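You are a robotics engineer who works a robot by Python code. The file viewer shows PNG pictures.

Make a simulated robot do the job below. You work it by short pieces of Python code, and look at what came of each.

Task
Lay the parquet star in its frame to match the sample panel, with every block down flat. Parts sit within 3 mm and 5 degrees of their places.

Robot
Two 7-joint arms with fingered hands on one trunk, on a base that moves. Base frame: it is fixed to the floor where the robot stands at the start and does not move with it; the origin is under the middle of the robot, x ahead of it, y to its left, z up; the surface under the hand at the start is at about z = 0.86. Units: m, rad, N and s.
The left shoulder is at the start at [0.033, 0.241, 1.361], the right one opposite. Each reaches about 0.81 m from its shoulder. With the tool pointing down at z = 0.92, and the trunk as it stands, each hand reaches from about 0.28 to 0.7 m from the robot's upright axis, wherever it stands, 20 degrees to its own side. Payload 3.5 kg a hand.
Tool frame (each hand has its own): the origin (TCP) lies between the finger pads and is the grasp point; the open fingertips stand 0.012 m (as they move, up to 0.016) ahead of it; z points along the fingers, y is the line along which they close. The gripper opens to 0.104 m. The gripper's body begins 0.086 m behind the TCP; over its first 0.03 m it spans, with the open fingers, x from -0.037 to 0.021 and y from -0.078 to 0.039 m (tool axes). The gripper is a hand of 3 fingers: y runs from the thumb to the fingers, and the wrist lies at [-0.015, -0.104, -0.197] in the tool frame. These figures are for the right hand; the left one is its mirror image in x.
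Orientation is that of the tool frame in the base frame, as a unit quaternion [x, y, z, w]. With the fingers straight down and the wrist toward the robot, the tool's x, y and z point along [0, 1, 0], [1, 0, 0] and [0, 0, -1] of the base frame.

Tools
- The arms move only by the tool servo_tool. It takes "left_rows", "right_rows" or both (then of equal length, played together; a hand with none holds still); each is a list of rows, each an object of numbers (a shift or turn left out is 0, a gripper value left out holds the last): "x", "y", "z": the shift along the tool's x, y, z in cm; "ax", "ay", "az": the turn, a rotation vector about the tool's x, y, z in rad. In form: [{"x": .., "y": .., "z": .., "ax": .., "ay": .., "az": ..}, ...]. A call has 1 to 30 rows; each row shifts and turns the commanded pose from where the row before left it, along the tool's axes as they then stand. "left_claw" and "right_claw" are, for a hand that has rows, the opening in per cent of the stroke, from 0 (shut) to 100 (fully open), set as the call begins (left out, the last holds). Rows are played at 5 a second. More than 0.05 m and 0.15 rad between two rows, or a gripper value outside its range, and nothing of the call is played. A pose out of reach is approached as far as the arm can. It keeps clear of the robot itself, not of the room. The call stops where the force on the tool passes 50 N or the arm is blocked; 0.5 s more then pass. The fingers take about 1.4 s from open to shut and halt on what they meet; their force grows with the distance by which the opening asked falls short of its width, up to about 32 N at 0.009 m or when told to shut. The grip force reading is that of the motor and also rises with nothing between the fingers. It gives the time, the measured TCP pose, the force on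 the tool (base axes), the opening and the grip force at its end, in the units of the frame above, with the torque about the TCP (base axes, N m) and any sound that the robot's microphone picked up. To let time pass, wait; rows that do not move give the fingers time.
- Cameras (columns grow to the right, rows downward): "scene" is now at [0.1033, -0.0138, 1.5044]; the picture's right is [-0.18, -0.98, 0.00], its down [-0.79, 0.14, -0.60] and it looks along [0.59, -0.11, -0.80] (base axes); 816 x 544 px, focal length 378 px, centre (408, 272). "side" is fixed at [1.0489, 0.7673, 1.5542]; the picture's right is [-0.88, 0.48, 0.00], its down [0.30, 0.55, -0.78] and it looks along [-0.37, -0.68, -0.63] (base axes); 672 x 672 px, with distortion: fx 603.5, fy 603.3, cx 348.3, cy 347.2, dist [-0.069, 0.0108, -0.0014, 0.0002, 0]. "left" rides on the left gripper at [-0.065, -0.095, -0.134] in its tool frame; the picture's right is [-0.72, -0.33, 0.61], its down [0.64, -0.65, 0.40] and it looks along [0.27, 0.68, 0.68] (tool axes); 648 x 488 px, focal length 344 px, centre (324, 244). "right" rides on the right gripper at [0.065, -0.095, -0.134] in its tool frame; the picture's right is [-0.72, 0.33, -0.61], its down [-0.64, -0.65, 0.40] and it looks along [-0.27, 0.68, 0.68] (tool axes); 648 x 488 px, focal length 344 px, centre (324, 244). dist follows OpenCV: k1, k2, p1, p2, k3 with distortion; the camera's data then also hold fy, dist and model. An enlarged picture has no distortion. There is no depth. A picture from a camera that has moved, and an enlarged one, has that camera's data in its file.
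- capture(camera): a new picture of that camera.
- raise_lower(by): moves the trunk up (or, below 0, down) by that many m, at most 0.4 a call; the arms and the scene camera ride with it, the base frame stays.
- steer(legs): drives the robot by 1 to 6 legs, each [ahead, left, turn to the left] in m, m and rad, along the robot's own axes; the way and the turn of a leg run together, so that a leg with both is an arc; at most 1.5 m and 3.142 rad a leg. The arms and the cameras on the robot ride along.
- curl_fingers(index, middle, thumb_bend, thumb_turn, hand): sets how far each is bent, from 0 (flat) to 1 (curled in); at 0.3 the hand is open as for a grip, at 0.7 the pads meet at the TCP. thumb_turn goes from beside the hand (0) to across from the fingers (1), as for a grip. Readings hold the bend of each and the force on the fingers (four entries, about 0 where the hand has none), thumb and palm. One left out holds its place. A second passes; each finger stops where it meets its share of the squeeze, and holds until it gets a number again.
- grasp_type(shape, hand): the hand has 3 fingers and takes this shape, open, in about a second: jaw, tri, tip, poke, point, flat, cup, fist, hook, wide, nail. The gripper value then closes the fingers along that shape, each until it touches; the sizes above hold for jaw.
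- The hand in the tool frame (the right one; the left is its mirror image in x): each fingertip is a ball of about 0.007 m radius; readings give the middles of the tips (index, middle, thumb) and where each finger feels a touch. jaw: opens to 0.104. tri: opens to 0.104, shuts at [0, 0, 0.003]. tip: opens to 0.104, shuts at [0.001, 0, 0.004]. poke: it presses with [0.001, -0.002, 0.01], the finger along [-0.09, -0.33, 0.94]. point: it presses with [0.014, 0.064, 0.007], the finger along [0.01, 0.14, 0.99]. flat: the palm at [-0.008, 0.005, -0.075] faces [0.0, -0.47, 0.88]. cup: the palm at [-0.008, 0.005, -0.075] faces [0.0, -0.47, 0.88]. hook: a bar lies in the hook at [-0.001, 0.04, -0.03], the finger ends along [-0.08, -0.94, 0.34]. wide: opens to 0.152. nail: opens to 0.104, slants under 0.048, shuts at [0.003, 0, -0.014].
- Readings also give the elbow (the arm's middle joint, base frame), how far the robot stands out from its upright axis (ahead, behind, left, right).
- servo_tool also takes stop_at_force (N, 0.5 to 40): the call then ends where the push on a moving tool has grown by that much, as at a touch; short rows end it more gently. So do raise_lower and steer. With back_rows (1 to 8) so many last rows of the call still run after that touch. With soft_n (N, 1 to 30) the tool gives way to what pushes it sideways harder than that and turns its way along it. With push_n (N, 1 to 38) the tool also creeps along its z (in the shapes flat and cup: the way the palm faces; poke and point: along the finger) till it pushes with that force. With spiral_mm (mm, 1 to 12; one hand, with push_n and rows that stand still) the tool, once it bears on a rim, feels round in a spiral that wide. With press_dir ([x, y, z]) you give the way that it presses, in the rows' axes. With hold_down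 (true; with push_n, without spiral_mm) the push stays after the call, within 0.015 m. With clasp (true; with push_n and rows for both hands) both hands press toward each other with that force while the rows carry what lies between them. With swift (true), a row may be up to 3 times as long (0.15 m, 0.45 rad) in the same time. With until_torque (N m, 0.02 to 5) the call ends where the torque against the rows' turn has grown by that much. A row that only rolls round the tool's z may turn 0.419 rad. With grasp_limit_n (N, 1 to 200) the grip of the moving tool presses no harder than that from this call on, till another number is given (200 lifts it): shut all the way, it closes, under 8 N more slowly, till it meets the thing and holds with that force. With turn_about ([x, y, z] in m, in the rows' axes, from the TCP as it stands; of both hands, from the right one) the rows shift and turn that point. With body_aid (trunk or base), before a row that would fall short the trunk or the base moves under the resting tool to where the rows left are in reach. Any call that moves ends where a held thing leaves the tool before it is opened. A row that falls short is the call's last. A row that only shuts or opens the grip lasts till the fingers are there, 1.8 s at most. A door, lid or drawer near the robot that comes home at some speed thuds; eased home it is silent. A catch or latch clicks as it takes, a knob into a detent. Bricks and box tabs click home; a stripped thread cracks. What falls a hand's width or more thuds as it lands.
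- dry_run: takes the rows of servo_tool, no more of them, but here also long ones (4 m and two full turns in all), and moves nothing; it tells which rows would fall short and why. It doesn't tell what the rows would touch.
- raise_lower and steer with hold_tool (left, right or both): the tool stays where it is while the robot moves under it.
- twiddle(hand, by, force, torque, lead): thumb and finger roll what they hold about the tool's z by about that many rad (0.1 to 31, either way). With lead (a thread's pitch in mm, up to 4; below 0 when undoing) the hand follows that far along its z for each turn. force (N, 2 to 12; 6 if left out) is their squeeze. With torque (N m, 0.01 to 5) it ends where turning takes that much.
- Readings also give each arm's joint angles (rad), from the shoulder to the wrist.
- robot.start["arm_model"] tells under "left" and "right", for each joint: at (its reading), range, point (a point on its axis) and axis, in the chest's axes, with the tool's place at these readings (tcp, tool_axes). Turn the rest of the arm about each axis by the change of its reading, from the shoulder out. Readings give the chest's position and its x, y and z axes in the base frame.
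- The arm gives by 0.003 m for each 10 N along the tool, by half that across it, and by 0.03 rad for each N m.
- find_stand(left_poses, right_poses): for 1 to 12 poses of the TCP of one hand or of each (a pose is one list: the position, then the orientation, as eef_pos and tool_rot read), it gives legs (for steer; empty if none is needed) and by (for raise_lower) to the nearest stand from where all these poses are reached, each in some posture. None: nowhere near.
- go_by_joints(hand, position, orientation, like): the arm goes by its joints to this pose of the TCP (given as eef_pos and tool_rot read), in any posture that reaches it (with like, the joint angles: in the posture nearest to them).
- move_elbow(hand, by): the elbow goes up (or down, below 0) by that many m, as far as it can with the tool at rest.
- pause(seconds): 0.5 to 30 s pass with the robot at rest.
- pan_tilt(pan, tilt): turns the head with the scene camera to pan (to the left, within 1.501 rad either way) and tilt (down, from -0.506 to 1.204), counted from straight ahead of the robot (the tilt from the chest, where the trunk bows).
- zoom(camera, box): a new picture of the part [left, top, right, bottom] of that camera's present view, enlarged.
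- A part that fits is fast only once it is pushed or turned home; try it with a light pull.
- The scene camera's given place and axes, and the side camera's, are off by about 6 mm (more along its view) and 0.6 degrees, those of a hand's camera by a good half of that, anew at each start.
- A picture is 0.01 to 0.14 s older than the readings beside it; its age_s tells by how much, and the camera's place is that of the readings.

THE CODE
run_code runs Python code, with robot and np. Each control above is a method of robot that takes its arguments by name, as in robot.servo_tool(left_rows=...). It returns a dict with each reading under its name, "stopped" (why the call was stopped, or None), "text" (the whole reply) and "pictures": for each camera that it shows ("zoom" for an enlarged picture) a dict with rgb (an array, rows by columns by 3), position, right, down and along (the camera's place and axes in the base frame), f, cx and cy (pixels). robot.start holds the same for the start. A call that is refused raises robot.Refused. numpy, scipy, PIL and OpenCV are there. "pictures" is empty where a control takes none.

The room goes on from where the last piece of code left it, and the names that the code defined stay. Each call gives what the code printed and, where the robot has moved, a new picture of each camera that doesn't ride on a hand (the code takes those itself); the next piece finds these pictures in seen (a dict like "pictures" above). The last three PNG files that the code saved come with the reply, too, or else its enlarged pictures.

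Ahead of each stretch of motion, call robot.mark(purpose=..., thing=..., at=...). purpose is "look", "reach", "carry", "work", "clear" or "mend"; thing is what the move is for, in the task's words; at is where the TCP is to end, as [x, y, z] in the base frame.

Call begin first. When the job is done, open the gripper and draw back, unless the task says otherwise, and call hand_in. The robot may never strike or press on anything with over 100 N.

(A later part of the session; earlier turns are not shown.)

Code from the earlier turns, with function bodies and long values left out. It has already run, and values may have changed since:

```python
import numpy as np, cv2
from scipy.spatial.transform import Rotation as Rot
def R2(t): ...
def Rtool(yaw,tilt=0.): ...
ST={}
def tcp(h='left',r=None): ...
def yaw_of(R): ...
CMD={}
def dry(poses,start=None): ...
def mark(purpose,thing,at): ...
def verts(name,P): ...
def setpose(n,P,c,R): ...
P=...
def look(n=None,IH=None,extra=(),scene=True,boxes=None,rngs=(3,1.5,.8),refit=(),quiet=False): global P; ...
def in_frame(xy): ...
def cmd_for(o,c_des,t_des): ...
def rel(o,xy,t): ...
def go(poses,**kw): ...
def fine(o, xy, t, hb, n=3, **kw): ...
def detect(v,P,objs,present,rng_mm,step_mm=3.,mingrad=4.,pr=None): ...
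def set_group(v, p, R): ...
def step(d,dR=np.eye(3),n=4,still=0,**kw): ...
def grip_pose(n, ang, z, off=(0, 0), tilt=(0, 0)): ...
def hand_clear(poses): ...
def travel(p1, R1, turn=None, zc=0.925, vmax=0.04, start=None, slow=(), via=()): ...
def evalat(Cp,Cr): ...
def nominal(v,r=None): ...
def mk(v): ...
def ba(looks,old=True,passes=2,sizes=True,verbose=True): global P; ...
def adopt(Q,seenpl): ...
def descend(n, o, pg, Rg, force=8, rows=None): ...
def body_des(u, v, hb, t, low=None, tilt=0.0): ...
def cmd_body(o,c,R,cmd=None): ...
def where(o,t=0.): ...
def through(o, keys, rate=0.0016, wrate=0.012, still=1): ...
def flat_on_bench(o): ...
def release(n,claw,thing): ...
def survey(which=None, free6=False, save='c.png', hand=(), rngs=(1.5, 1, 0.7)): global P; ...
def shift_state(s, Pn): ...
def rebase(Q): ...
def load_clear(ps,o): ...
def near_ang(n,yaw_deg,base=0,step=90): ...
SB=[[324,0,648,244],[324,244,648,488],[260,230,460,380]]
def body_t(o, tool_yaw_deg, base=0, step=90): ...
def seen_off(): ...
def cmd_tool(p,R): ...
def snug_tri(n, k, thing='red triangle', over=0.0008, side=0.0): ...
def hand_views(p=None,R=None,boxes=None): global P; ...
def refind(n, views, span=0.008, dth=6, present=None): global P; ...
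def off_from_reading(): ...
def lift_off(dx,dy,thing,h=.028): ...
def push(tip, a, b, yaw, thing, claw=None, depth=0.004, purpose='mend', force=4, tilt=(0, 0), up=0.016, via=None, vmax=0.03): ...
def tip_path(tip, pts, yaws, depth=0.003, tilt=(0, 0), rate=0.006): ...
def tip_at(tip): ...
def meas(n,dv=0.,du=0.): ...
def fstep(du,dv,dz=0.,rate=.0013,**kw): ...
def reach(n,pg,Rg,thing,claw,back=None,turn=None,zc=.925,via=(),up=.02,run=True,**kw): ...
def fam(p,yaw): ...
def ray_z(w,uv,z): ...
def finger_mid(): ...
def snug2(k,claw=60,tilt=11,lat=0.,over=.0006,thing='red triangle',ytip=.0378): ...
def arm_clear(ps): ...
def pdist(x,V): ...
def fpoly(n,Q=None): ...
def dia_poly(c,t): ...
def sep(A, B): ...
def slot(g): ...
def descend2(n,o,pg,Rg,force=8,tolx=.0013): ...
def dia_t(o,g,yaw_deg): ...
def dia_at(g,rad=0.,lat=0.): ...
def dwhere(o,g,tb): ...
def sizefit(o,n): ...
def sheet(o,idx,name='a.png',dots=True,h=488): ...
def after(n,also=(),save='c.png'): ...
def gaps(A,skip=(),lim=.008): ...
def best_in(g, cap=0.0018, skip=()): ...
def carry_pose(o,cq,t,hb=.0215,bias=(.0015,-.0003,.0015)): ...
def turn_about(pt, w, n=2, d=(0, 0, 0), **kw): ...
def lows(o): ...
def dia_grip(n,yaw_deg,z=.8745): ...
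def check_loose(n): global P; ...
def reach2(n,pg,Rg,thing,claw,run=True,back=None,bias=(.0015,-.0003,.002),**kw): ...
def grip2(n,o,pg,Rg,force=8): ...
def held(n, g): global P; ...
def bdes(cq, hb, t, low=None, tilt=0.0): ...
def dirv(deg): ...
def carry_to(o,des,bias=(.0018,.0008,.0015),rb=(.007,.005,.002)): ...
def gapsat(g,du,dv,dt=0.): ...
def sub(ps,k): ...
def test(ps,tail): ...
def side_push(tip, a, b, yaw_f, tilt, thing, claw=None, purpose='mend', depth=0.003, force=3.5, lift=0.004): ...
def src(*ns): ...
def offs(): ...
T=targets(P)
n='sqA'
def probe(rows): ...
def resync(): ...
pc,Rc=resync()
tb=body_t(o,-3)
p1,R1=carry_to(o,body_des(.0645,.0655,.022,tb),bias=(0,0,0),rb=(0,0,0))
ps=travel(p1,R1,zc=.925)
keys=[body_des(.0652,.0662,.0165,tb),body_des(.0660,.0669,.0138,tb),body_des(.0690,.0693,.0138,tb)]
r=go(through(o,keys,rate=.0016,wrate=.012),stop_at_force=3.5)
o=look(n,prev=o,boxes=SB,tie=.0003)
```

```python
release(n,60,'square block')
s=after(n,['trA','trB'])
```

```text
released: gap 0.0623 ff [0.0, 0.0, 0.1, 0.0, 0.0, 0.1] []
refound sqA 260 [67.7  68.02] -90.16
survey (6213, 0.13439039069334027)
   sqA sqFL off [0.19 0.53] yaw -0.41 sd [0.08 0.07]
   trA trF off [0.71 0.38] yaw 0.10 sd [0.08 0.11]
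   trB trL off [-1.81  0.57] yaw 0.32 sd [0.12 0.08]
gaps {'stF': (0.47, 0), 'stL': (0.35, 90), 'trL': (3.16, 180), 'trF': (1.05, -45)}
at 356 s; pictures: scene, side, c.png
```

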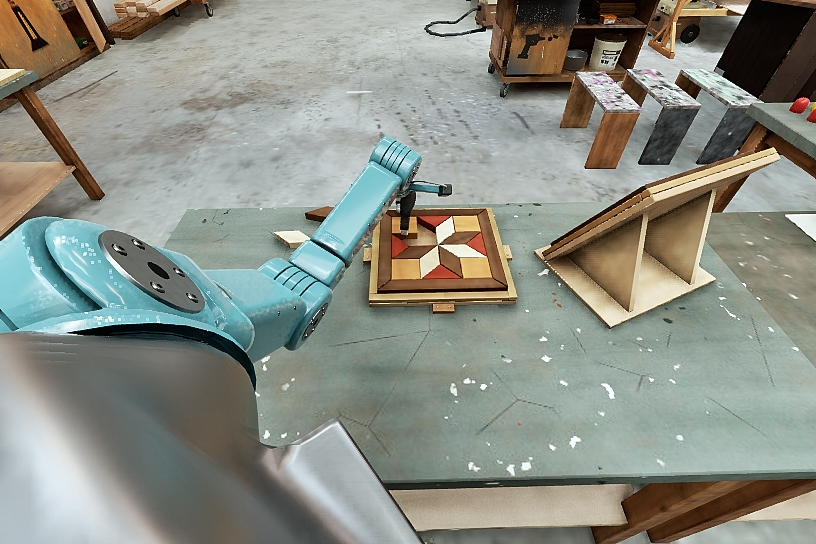

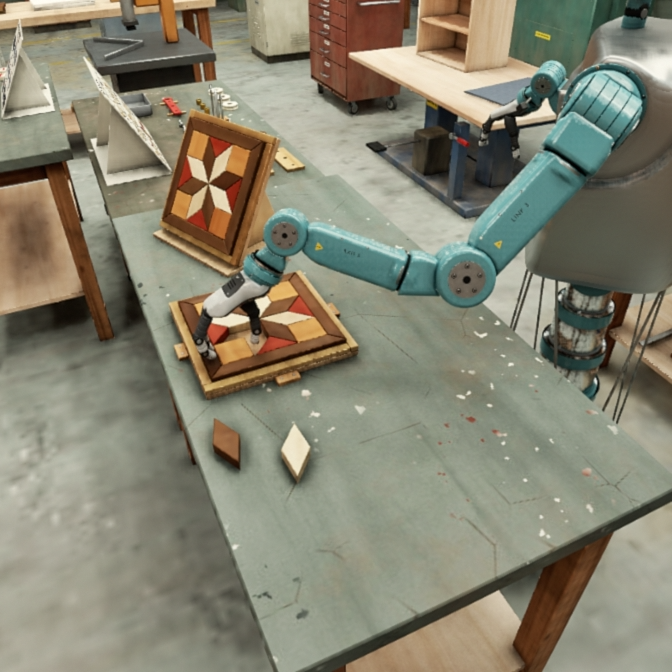

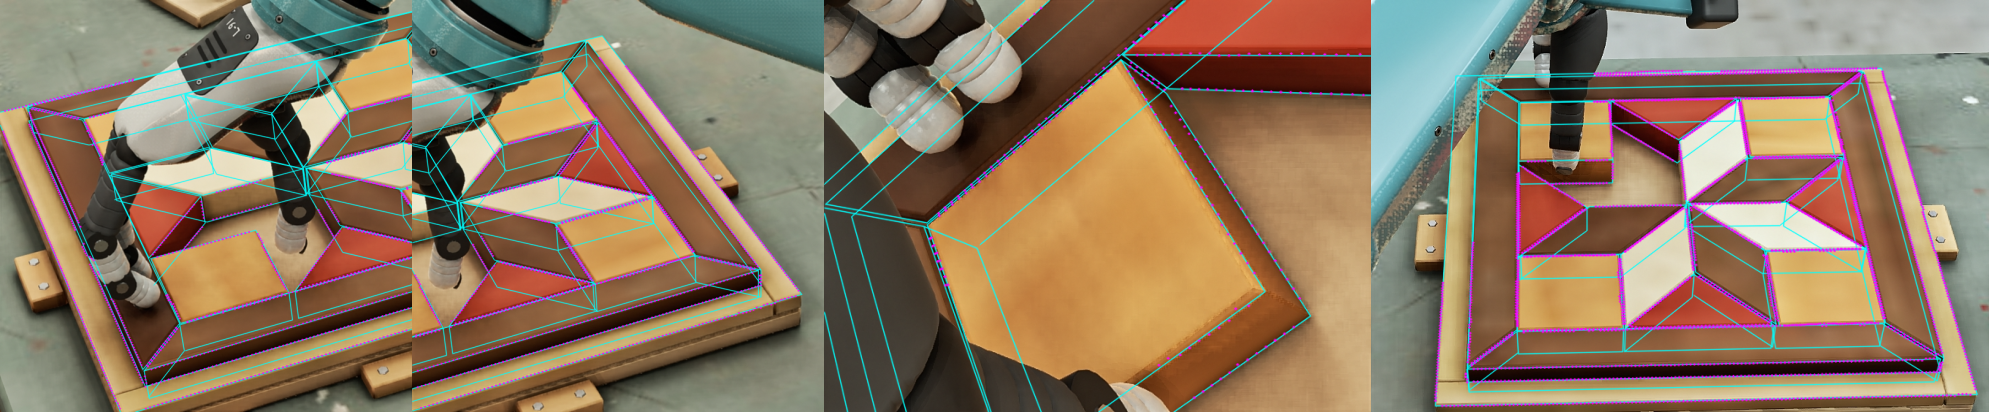

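```python
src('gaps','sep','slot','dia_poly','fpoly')
cq,dt=best_in('dkF'); cq2,dt2=best_in('ltL')
for du,dv in [(0,0),(.3,0),(.5,-.2),(.3,.3),(.8,0)]: gapsat('dkF',du,dv)
for du,dv in [(0,0),(-.5,0),(-1,0),(-1,-.5),(-.7,.5)]: gapsat('ltL',du,dv)
lib='''
def reach2(n,pg,Rg,thing,claw,run=True,back=None,bias=(0,0,0),**kw):
    pre=[]; st=CMD['left']; pc=pg-np.array(bias); Rc=Rg
    if back is not None:
        d=np.r_[R2(P['fr.t'])@np.array(back,float),0]; pre=[(st[0]+d*.8+[0,0,.001],st[1]),(st[0]+d*1.1+[0,0,.008],st[1])]; st=pre[-1]
    ps=pre+travel(pc+[0,0,.021],Rc,start=st,**kw)[:-3]+[(pc+[0,0,z],Rc) for z in(.020,.0135,.008,.005,.004)]
    print('rows',len(ps),'panel',round(hand_clear(ps),3),'yaws',[int(np.degrees(yaw_of(R))) for p,R in ps])
    if not run: print(dry(ps),arm_clear(ps)); return ps
    if not check_loose(n): print('piece is not where it was'); return None
    mark('reach',thing,pg); r=go(ps,claw=claw)
    if r is None or r['stopped'] or max(r['left_finger forces'])>1.5: return None
    o=look(None,boxes=SB+[[140,320,364,488]],refit=[n]); return o
'''
open('lib41.py','w').write(lib); exec(lib)
n='dkA'; g='dkF'
for yw in (23,-21):
    pg,Rg=dia_grip(n,yw,z=.8748); print(pg,np.degrees(yaw_of(Rg)))
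    ps=reach2(n,pg,Rg,'dark diamond',57,r1=.025,run=False)
    for yt in ((-48,132) if yw==23 else (87,-93)):
        tail=travel(np.r_[T[g][:2],.905],Rtool(np.radians(yt)),start=(pg,Rg)); print(yt,test(ps,tail))
```

```text
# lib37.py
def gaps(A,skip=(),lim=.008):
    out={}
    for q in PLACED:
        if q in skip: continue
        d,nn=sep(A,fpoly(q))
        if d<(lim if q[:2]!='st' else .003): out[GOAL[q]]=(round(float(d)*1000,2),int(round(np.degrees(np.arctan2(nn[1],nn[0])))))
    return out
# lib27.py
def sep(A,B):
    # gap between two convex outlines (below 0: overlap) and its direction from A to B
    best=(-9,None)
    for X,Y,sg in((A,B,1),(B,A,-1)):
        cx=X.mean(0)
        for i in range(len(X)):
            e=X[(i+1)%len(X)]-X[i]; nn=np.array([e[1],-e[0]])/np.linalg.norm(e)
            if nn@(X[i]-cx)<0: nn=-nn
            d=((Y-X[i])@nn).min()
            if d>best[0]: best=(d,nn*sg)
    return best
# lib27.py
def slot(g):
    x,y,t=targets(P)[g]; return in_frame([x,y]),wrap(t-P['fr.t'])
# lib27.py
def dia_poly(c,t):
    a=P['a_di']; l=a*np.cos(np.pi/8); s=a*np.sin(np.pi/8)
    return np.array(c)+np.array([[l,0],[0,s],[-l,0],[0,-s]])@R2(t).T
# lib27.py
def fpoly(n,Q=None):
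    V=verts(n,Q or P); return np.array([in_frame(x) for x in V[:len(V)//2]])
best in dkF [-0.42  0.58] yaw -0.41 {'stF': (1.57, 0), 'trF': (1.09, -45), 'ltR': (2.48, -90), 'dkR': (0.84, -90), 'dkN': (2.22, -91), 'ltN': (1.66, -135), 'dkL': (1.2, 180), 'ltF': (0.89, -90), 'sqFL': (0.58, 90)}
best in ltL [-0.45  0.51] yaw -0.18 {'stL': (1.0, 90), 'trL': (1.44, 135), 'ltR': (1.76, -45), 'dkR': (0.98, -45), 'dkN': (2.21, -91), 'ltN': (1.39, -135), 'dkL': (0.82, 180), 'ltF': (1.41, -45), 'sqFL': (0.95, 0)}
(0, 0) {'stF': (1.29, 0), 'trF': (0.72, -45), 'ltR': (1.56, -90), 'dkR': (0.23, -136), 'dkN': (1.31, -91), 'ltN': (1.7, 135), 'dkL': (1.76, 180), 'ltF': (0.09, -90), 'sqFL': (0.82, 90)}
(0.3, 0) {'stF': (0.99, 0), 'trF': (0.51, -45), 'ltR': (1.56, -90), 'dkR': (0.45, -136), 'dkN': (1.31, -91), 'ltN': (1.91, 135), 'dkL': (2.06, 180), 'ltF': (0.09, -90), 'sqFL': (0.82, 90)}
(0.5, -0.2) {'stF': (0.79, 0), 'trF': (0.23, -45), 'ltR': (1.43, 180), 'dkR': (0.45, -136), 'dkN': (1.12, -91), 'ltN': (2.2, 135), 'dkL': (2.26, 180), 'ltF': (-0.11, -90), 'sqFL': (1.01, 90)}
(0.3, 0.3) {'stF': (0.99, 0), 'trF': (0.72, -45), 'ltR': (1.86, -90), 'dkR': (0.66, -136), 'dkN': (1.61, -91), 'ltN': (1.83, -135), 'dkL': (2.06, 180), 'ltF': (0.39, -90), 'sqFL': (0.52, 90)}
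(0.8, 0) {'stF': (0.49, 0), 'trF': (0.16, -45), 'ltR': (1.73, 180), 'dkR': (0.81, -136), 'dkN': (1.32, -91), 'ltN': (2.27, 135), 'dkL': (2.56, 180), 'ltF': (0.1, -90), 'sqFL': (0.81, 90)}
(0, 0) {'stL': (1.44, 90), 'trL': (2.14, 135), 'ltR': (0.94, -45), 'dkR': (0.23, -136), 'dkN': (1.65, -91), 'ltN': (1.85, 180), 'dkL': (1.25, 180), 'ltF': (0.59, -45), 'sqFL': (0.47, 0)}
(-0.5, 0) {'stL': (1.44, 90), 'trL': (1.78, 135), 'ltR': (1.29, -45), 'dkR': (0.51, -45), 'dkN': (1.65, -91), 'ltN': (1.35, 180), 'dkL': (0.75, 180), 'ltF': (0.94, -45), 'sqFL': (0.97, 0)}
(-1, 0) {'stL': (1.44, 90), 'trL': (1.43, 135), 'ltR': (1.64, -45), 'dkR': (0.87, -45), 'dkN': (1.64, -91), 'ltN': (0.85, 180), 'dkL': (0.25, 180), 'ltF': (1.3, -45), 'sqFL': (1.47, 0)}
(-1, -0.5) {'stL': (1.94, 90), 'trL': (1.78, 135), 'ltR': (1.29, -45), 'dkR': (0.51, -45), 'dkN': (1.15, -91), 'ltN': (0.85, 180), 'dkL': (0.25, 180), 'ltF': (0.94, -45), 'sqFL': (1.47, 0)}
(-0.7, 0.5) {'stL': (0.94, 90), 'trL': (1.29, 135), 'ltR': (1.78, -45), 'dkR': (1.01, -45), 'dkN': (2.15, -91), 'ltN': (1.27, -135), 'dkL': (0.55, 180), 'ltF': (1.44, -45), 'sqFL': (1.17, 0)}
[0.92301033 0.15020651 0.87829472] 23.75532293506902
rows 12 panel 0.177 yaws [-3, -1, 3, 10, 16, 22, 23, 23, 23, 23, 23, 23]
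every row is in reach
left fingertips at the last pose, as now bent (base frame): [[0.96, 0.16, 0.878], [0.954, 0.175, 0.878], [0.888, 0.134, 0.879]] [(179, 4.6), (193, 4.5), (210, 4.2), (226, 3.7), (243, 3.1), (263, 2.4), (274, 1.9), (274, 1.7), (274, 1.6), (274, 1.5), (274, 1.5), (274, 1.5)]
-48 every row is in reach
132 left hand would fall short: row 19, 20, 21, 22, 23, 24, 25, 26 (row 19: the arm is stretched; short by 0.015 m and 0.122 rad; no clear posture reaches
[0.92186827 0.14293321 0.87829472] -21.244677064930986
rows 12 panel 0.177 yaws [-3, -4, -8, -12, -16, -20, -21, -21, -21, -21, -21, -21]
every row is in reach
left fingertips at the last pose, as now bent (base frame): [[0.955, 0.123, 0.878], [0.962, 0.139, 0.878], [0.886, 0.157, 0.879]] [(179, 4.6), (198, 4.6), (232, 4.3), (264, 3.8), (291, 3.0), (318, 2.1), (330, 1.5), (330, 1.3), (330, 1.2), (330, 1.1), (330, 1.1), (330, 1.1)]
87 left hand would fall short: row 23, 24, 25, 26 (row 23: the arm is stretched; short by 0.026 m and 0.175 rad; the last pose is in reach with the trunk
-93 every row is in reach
at 356 s; pictures: scene, side
```

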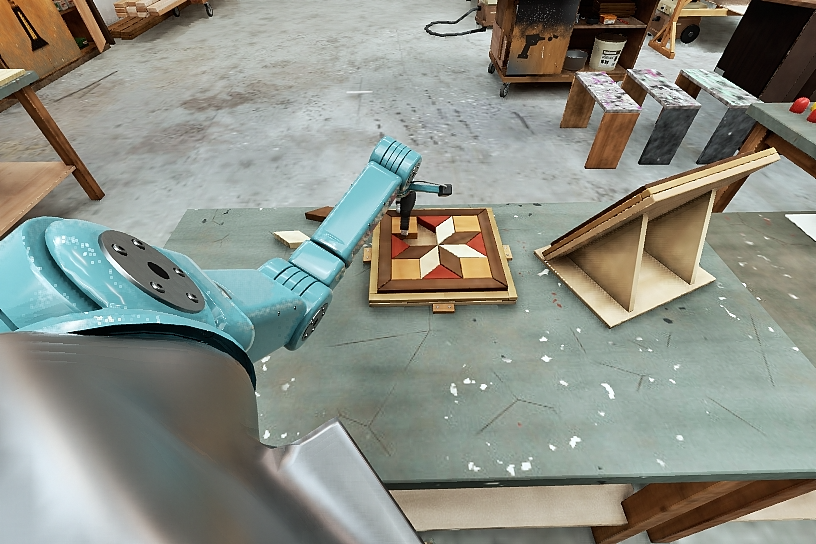

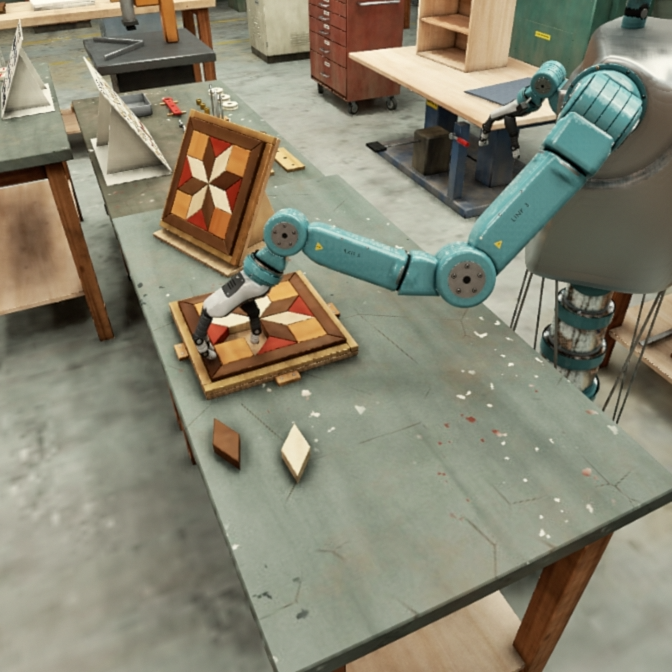

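```python
pg,Rg=dia_grip(n,23,z=.8748)
o=reach2(n,pg,Rg,'dark diamond',57,r1=.025)
if o: sheet(o,[1,2,3,4],'a.png',h=400)
```

```text
rows 12 panel 0.177 yaws [-3, -1, 3, 10, 16, 22, 23, 23, 23, 23, 23, 23]
dkA side check (129, 0.16624285945031067) [-0.23  0.7   0.05]
t 358.8 stop None p [0.9237 0.152  0.8819] yaw 23.83 err [ 0.69  1.79 -0.39] [ 4.3 -1.4  1.2] F [-0.5, -0.6, 0.3] gap 0.0594 grip 0.1 ff [0.1, 0.1, 0.0, 0.1, 0.0, 0.1] 
   tips [[-0.0067, 0.0365, 0.0042], [0.0112, 0.0372, 0.0033], [-0.0007, -0.0371, 0.002]] q [0.56, 0.726, 0.435, 0.88, -0.061, -1.155, 0.723] elbow [0.5474, 0.1785, 1.0834]
    ["left joints allow a turn about the tool's z of: [1.047, -0.524]"]
fit (2270, 0.1456306365972136) tcp seen [0.9231 0.1507 0.882 ] seen-read [-0.6 -1.3  0.1] seen-cmd [ 0.07  0.46 -0.33] [ 3.9 -1.4  1.2] sd [1.86 1.91 1.72 0.42 0.39 0.47]
at 359 s; pictures: scene, side, a.png
```

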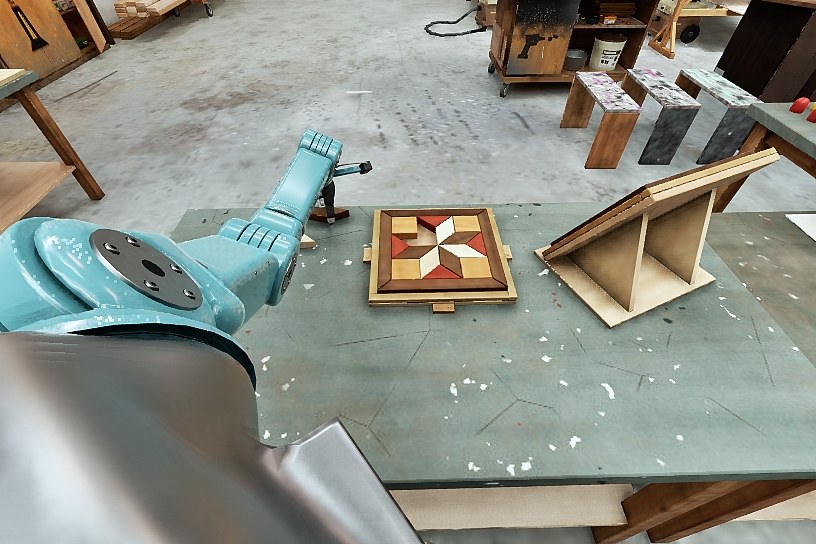

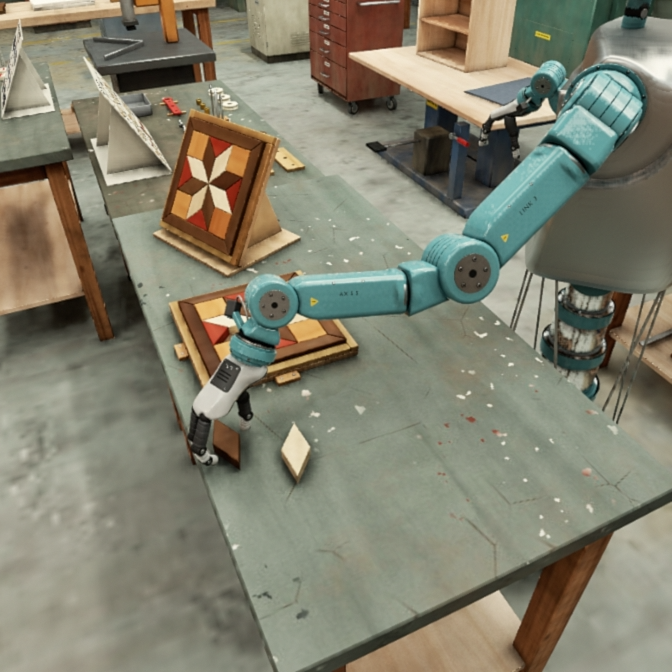

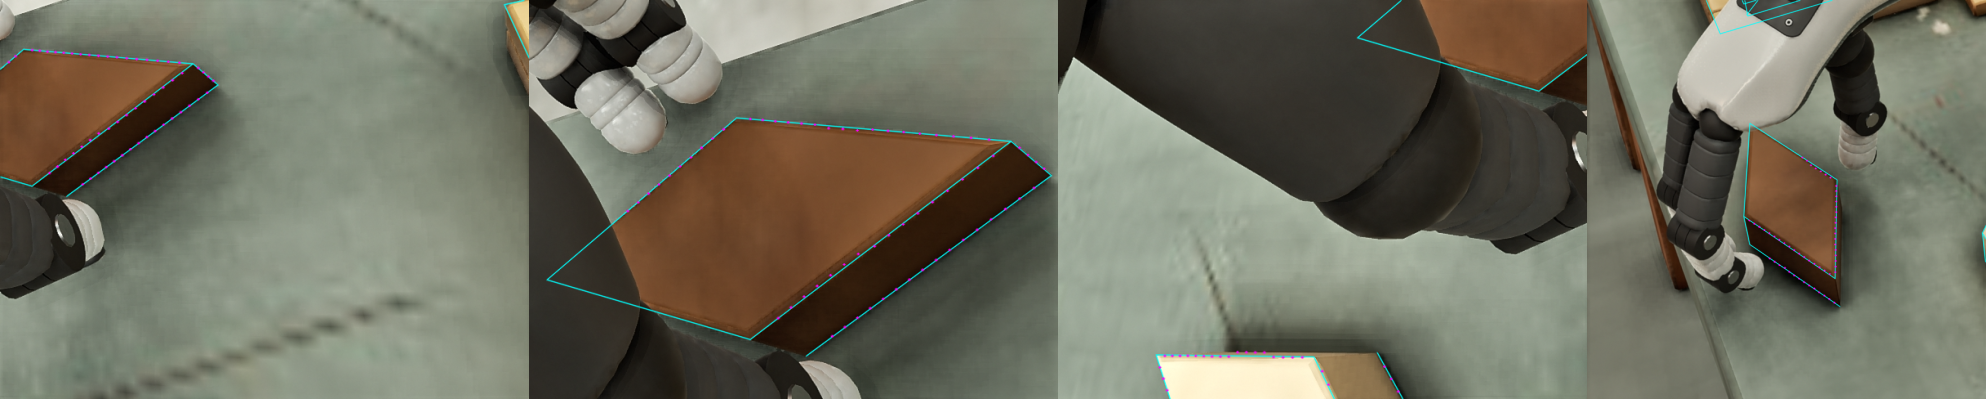

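```python
pg,Rg=dia_grip(n,23,z=.8750)
r=grip2(n,o,pg,Rg)
if r is not None:
    o=held(n,g)
    tb=dia_t(o,g,-48); c0=slot(g)[0]; print(np.degrees(tb),c0)
```

```text
last step [ 0.1 -0.6 -3.5] [-3.9  1.4 -1.1]
at grip pose, off in tool axes [-1.1 -0.7 -1. ] by reading [-1.2  0.2 -0.2]
t 361.2 stop None p [0.9239 0.1491 0.879 ] yaw 23.83 err [ 0.81 -0.46  0.18] [ 0.4 -0.2  2.4] F [-0.2, 0.1, 0.7] gap 0.0338 grip 8.8 ff [2.6, 2.3, 0.1, 0.0, 5.3, 0.1] 
   tips [[-0.0064, 0.0226, 0.0041], [0.011, 0.0226, 0.0048], [0.0001, -0.028, 0.0029]] q [0.562, 0.723, 0.436, 0.873, -0.056, -1.148, 0.723] elbow [0.5434, 0.1799, 1.0795]
    ["left joints allow a turn about the tool's z of: [1.047, -0.524]", 'left_touch: [[-0.0059, 0.0179, 0.0042], [0.0109, 0.0168, 0.0045], [0.0003, -0.0225, 0.0031]]']
held (270, 0.09366840343227009) in hand [-0.9 -2.7  9.7] [-179.6   -0.3 -159.2] seen-read [-0.2 -0.5 -0.4]
-157.5 [0.04779899 0.01979899]
at 361 s; pictures: scene, side, a.png
```

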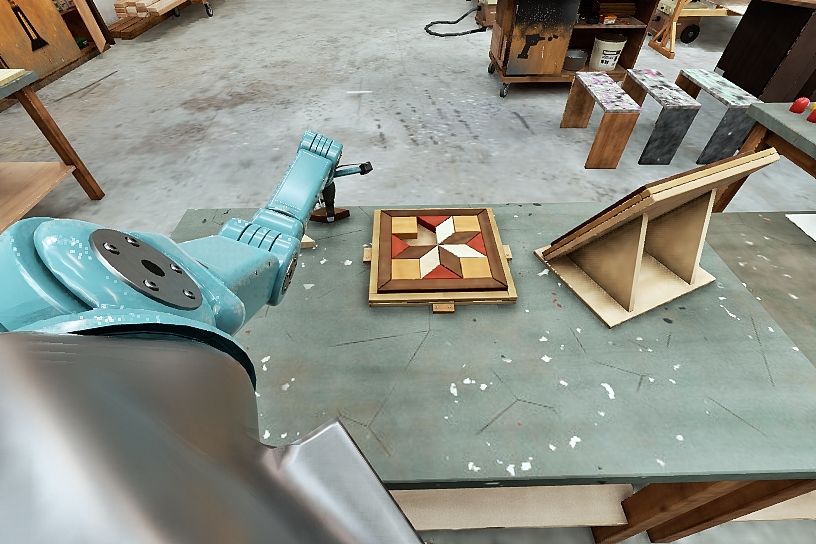

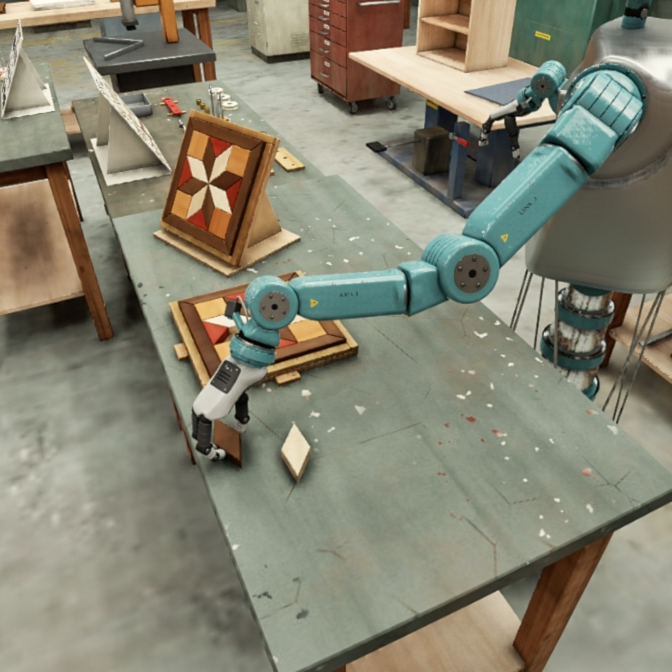

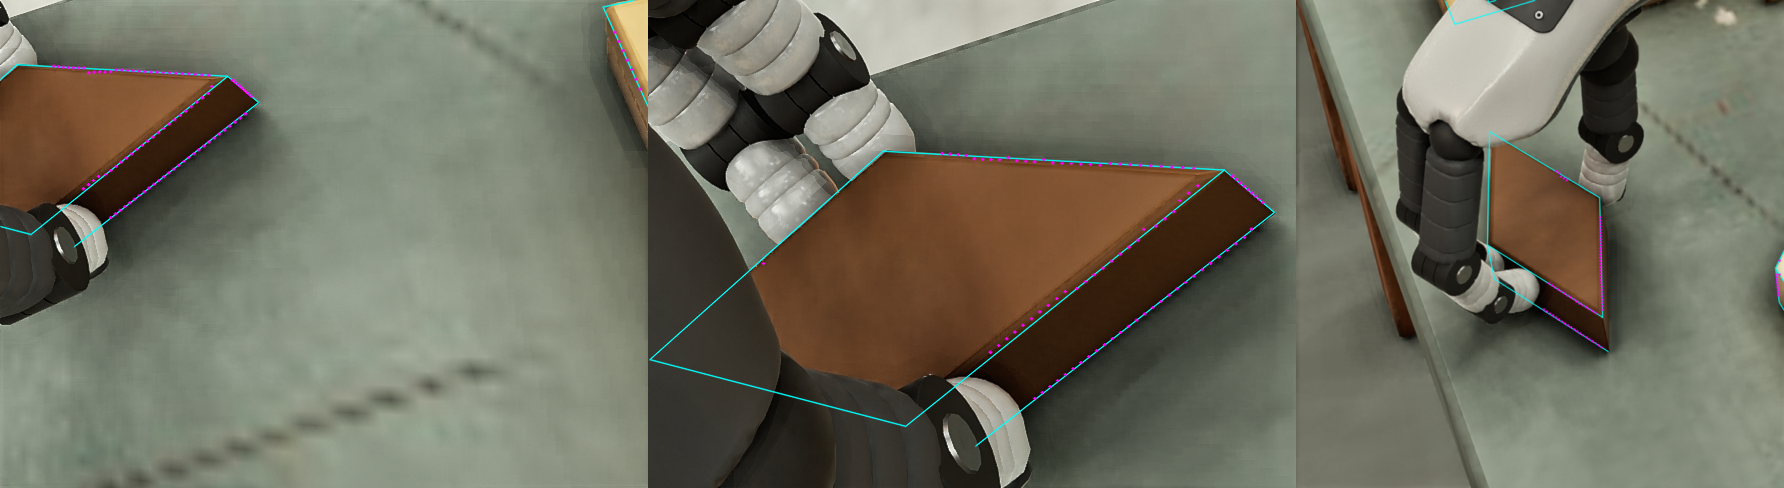

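```python
o2=look(n,IH=None,boxes=SB,rngs=(3,2,1.5,.8),tie=0,scene=False)
print(np.round(Rot.from_matrix(o2['IH'][1]).as_euler('xyz',degrees=True),1),np.round((verts(n,P)[4:,2]-P['z0'])*1000,2))
sheet(o2,[1,2,3],'a.png')
r=ST['r']; print(r['left_finger forces'],r['left_fingertips'])
```

```text
fit (259, 0.2634779490775717) tcp seen [0.9249 0.1486 0.8784] seen-read [ 1.  -0.5 -0.6] seen-cmd [ 1.84 -0.96 -0.39] [ 0.5 -0.6  2.5] sd [1.96 1.98 1.98 1.31 0.62 1.33]
  held [0.9218 0.1475 0.8698] yaw -86.07 tilt -0.08 4.42 in hand [ 0.27 -3.2   8.7 ] sd [0.3  0.62 0.8  5.34 7.08 7.93] {'left': (177, 0.24), 'side': (70, 0.33), 'scene': (1, 0.0)}
[ 175.9   -0.5 -160.1] [ 0.68 -0.75  1.07  2.5 ]
[2.6, 2.3, 0.1, 0.0, 5.3, 0.1] [[-0.0064, 0.0226, 0.0041], [0.011, 0.0226, 0.0048], [0.0001, -0.028, 0.0029]]
at 361 s; pictures: a.png
```

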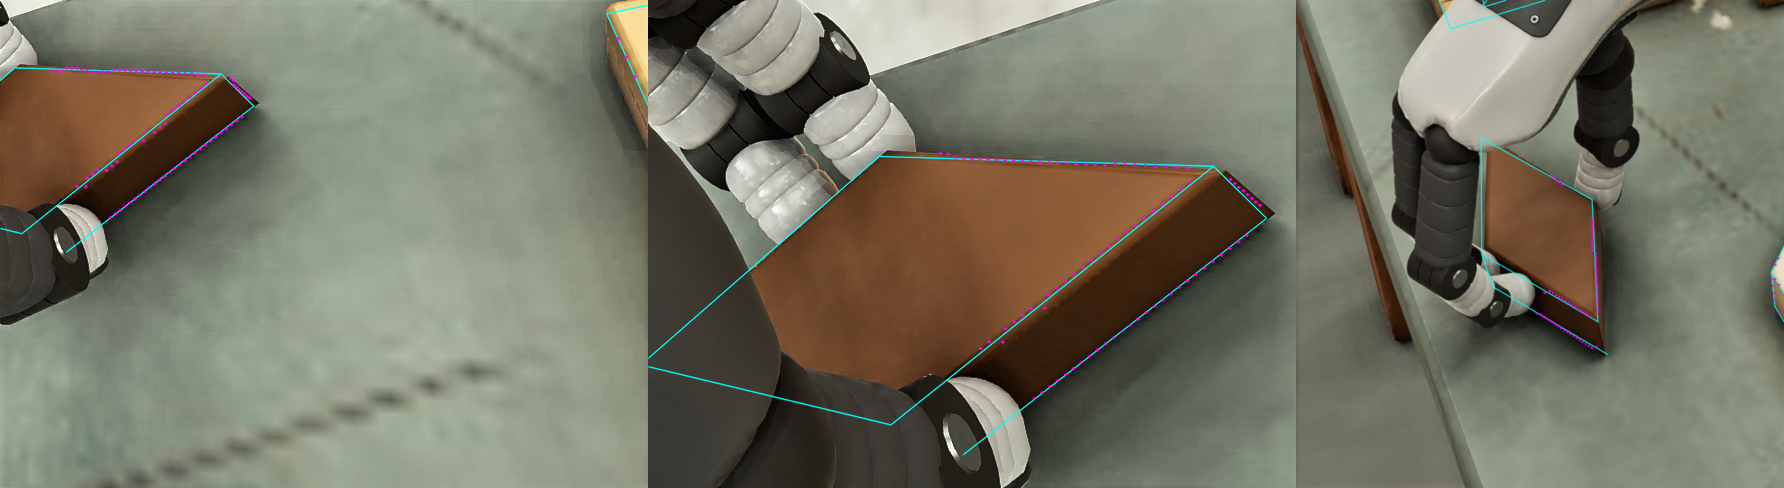

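```python
setpose(n,P,o['c'],o['Rb'])
q=c0+np.array([-.0006,.0014])
p1,R1=carry_to(o,bdes(q,.0228,tb,-90,4),bias=(0,0,0),rb=(0,0,0))
ps=travel(p1,R1,zc=.924); print(len(ps),round(hand_clear(ps),3),np.degrees(yaw_of(R1)))
mark('carry','dark diamond',p1)
r=go(ps)
if r is not None:
    o=look(n,IH=o['IH'],boxes=SB,rngs=(3,1.5,.8),tie=.0007); dwhere(o,g,tb)
    sheet(o,[1,2,3,4],'c.png',h=400)
```

```text
15 0.153 -49.77308046448103
t 364.6 stop None p [ 0.8234 -0.0771  0.9136] yaw -49.53 err [-0.54 -0.01  0.35] [1.3 0.1 4.1] F [0.0, -0.1, -0.8] gap 0.034 grip 8.0 ff [4.5, 4.0, 0.1, 0.0, 8.3, 0.1] 
   tips [[-0.0064, 0.0226, 0.0041], [0.0104, 0.0226, 0.0037], [0.0002, -0.0268, 0.003]] q [0.595, 0.642, 0.136, 1.201, 0.581, -1.257, -0.25] elbow [0.5378, 0.15, 1.0655]
    ["left joints allow a turn about the tool's z of: [0.698, -1.745]", 'left_touch: [[-0.0065, 0.0178, 0.0032], [0.0108, 0.0171, 0.004], [-0.0004, -0.0217, 0.0026]]']
fit (3949, 0.1497246996086185) tcp seen [ 0.8235 -0.0776  0.913 ] seen-read [ 0.1 -0.5 -0.6] seen-cmd [-0.42 -0.47 -0.21] [ 0.6 -2.4  5. ] sd [0.93 1.09 0.72 0.2  0.2  0.16]
  held [ 0.8211 -0.0761  0.9037] yaw -160.32 tilt 4.08 0.05 in hand [-1.32 -2.13  9.4 ] sd [0.12 0.14 0.15 3.82 5.2  4.55] {'left': (181, 0.1), 'side': (116, 0.09), 'scene': (91, 0.11)}
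  off u,v [-0.89  0.19] rad -0.75 lat 0.52 yaw 0.29 bottom (out,side,in,side) [24.  24.3 21.7 21.4] nails over tops [ 8.1  8.9 10.7] gaps {'stF': (2.28, 0), 'trF': (1.59, -45), 'ltR': (1.55, -90), 'dkR': (-0.08, -90), 'dkN': (1.29, -91), 'ltN': (1.15, 135), 'dkL': (0.97, 180), 'ltF': (0.09, -90), 'sqFL': (0.44, 90)}
at 365 s; pictures: scene, side, c.png
```

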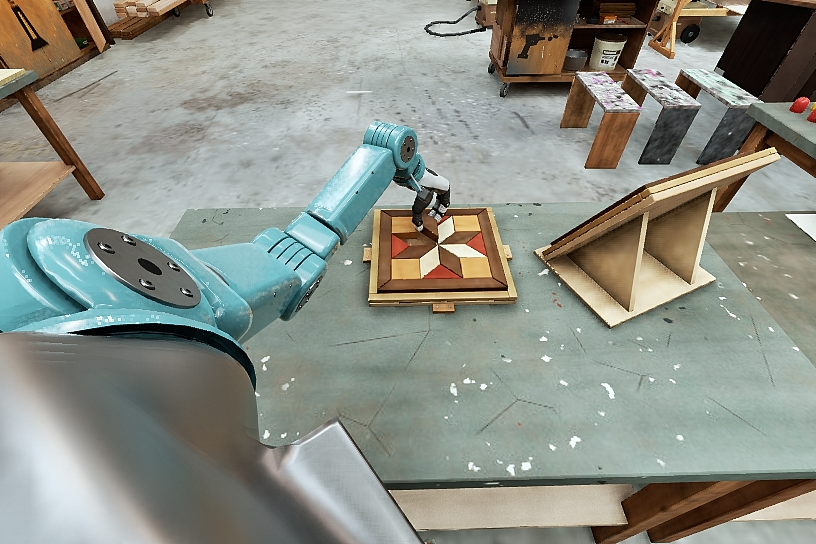

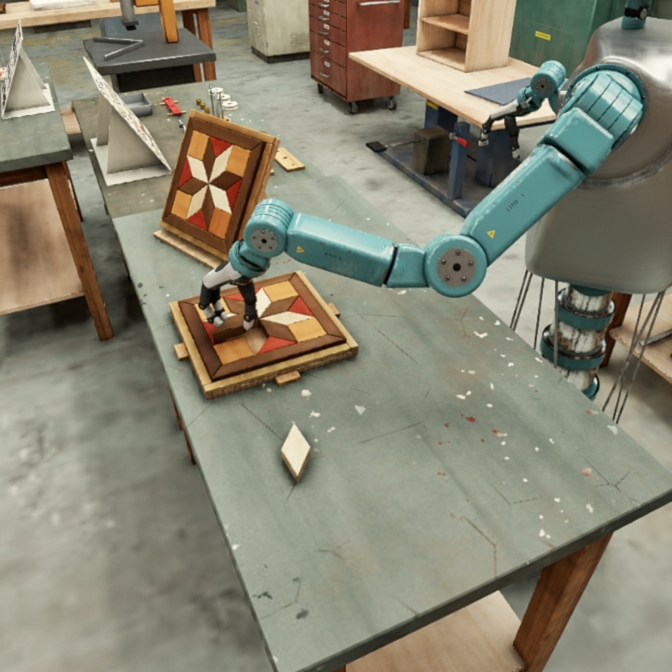

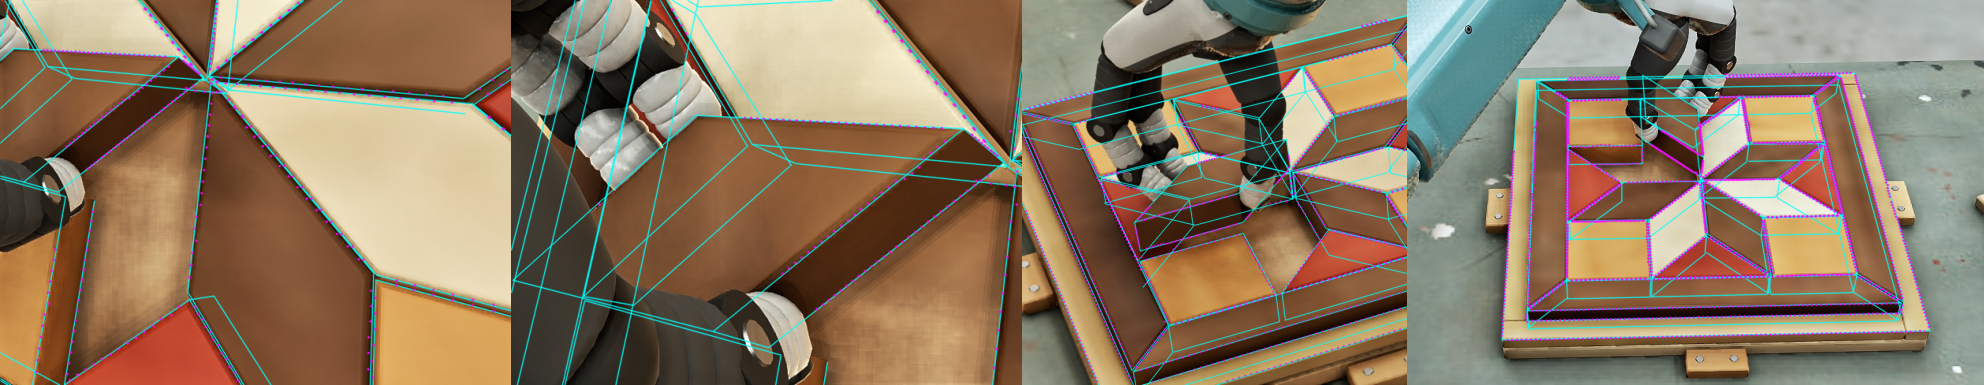

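```python
tb2=tb+np.radians(-.2)
keys=[bdes(c0+[-.0005,.0016],.0202,tb2,-90,4),bdes(c0+[-.0005,.0016],.0174,tb2,-90,4)]
mark('carry','dark diamond',cmd_body(o,*keys[-1])[0])
r=go(through(o,keys,rate=.0014,wrate=.02),stop_at_force=4)
o=look(n,prev=o,boxes=SB,tie=.0003); dwhere(o,g,tb)
```

```text
t 366.2 stop None p [ 0.8247 -0.0758  0.9073] yaw -50.00 err [ 0.39 -0.11 -0.53] [3.6 2.6 4.6] F [-1.0, -1.6, 1.2] gap 0.0344 grip 8.1 ff [4.5, 4.2, 0.0, 0.0, 8.3, 0.1] 
   tips [[-0.0064, 0.0226, 0.0041], [0.0104, 0.0226, 0.0037], [0.0002, -0.0268, 0.003]] q [0.592, 0.642, 0.138, 1.18, 0.592, -1.237, -0.271] elbow [0.5378, 0.15, 1.0655]
    ["left joints allow a turn about the tool's z of: [0.698, -1.745]", 'left_touch: [[-0.0062, 0.0178, 0.0035], [0.011, 0.0171, 0.004], [-0.0005, -0.0219, 0.0025]]']
fit (3848, 0.1510170422359664) tcp seen [ 0.8248 -0.0762  0.9069] seen-read [ 0.1 -0.4 -0.4] seen-cmd [ 0.48 -0.47 -0.95] [2.  1.3 5.5] sd [0.89 1.16 0.68 0.2  0.18 0.16]
  held [ 0.8224 -0.0747  0.8976] yaw -160.77 tilt 4.36 -0.16 in hand [-1.33 -2.07  9.41] sd [0.12 0.13 0.14 3.52 4.79 4.23] {'left': (181, 0.12), 'side': (115, 0.09), 'scene': (91, 0.11)}
  off u,v [0.39 1.67] rad 1.00 lat 1.39 yaw -0.15 bottom (out,side,in,side) [18.1 18.2 15.3 15.2] nails over tops [1.9 2.7 4.6] gaps {'stF': (0.85, 0), 'trF': (1.46, -45), 'ltR': (3.41, -90), 'dkR': (1.78, -90), 'dkN': (3.16, -91), 'ltN': (2.95, -135), 'dkL': (2.1, 180), 'ltF': (1.94, -90), 'sqFL': (-0.67, 90)}
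at 366 s; pictures: scene, side, 1549_zoom.png, 1550_zoom.png, 1551_zoom.png
```

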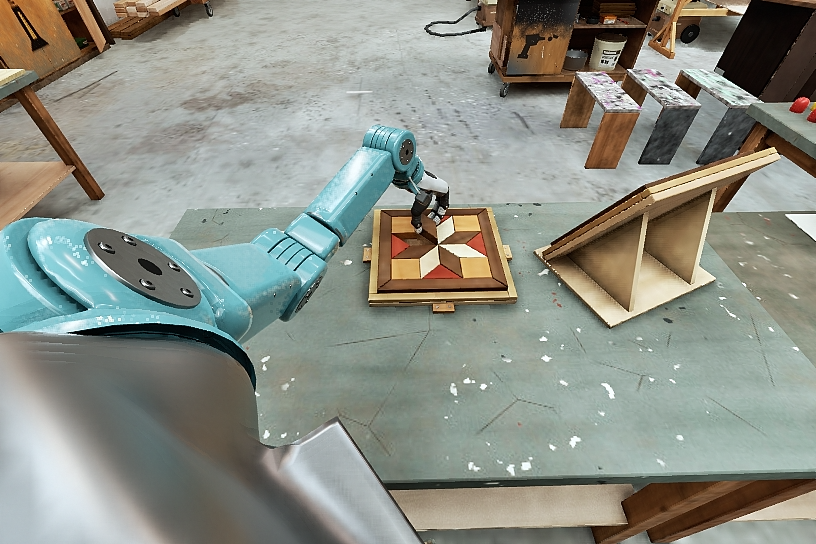

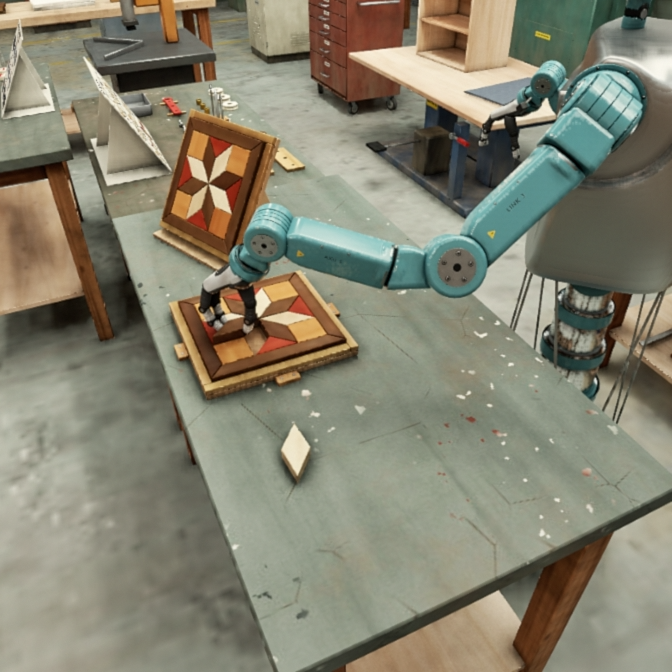

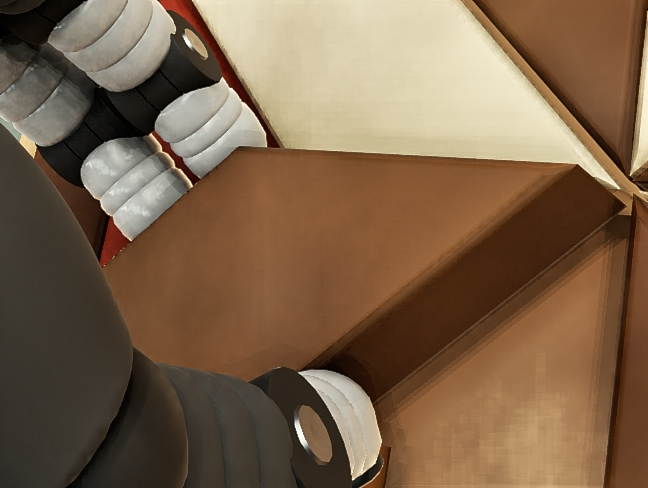

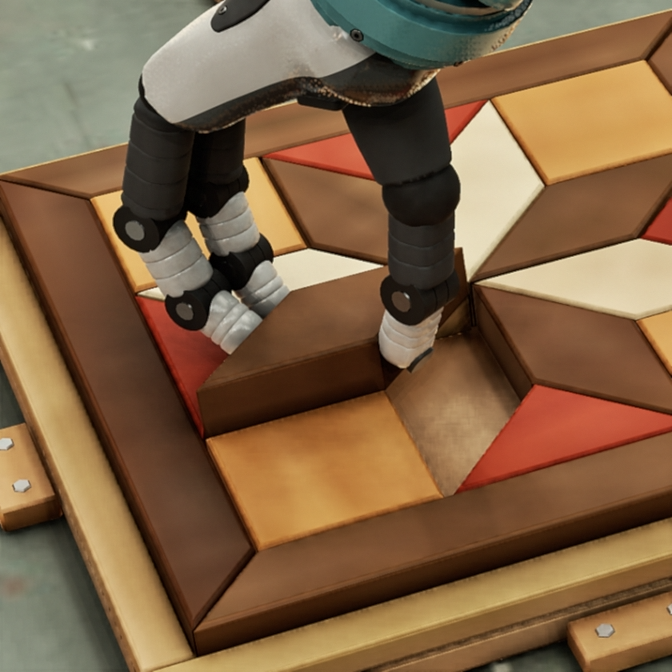

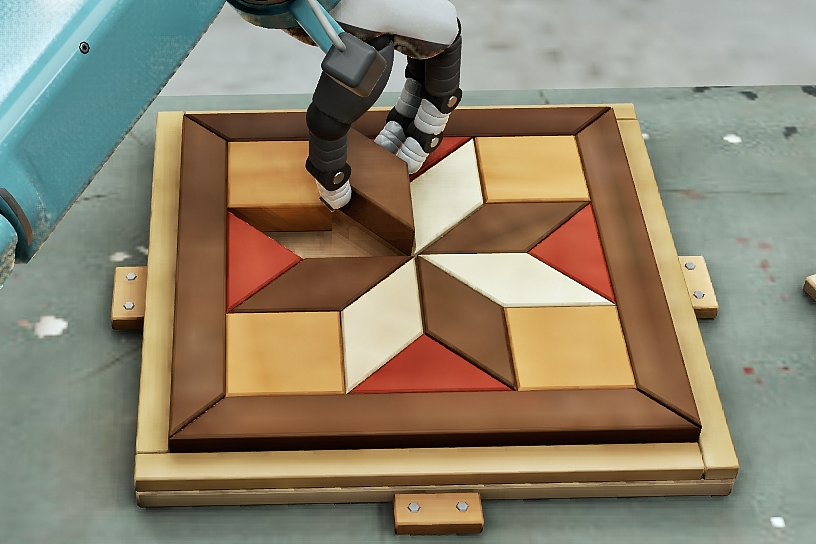

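```python
keys=[bdes(c0+[.0001,-.0005],.0169,tb2,-90,4.3),bdes(c0+[.0001,-.0004],.0149,tb2)]
mark('carry','dark diamond',cmd_body(o,*keys[-1])[0])
r=go(through(o,keys,rate=.001,wrate=.02),stop_at_force=4)
o=look(n,prev=o,boxes=SB,tie=.0003); dwhere(o,g,tb)
sheet(o,[1,2,3,4],'c.png',h=400)
```

```text
t 368.1 stop None p [ 0.8237 -0.0767  0.9051] yaw -50.38 err [-0.26 -0.35 -1.04] [0.6 1.2 0.3] F [-0.2, -0.2, 0.5] gap 0.0343 grip 8.1 ff [4.3, 4.0, 0.0, 0.0, 8.4, 0.0] 
   tips [[-0.0064, 0.0226, 0.0041], [0.0104, 0.0226, 0.0037], [0.0002, -0.0268, 0.003]] q [0.546, 0.637, 0.192, 1.197, 0.656, -1.19, -0.302] elbow [0.5312, 0.1541, 1.0622]
    ["left joints allow a turn about the tool's z of: [0.698, -1.92]", 'left_touch: [[-0.0056, 0.0181, 0.0044], [0.0112, 0.0169, 0.0039], [-0.0002, -0.0219, 0.0025]]']
fit (3783, 0.1622106873355712) tcp seen [ 0.8239 -0.0769  0.9048] seen-read [ 0.2 -0.2 -0.3] seen-cmd [-0.01 -0.52 -1.37] [ 0.5 -0.7  0.4] sd [0.87 1.08 0.68 0.19 0.18 0.16]
  held [ 0.8216 -0.0761  0.8954] yaw -161.03 tilt -0.21 -0.25 in hand [-1.3  -2.13  9.41] sd [0.13 0.13 0.16 3.67 4.96 4.81] {'left': (181, 0.14), 'side': (76, 0.11), 'scene': (89, 0.12)}
  off u,v [-0.34 -0.44] rad -0.48 lat -0.28 yaw -0.41 bottom (out,side,in,side) [14.6 14.4 14.3 14.6] nails over tops [1.5 1.4 0.8] gaps {'stF': (1.5, 0), 'trF': (0.32, -45), 'ltR': (1.46, -90), 'dkR': (-0.17, -90), 'dkN': (1.21, -91), 'ltN': (1.43, 135), 'dkL': (1.28, 180), 'ltF': (-0.12, -90), 'sqFL': (1.6, 90)}
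at 368 s; pictures: scene, side, c.png
```

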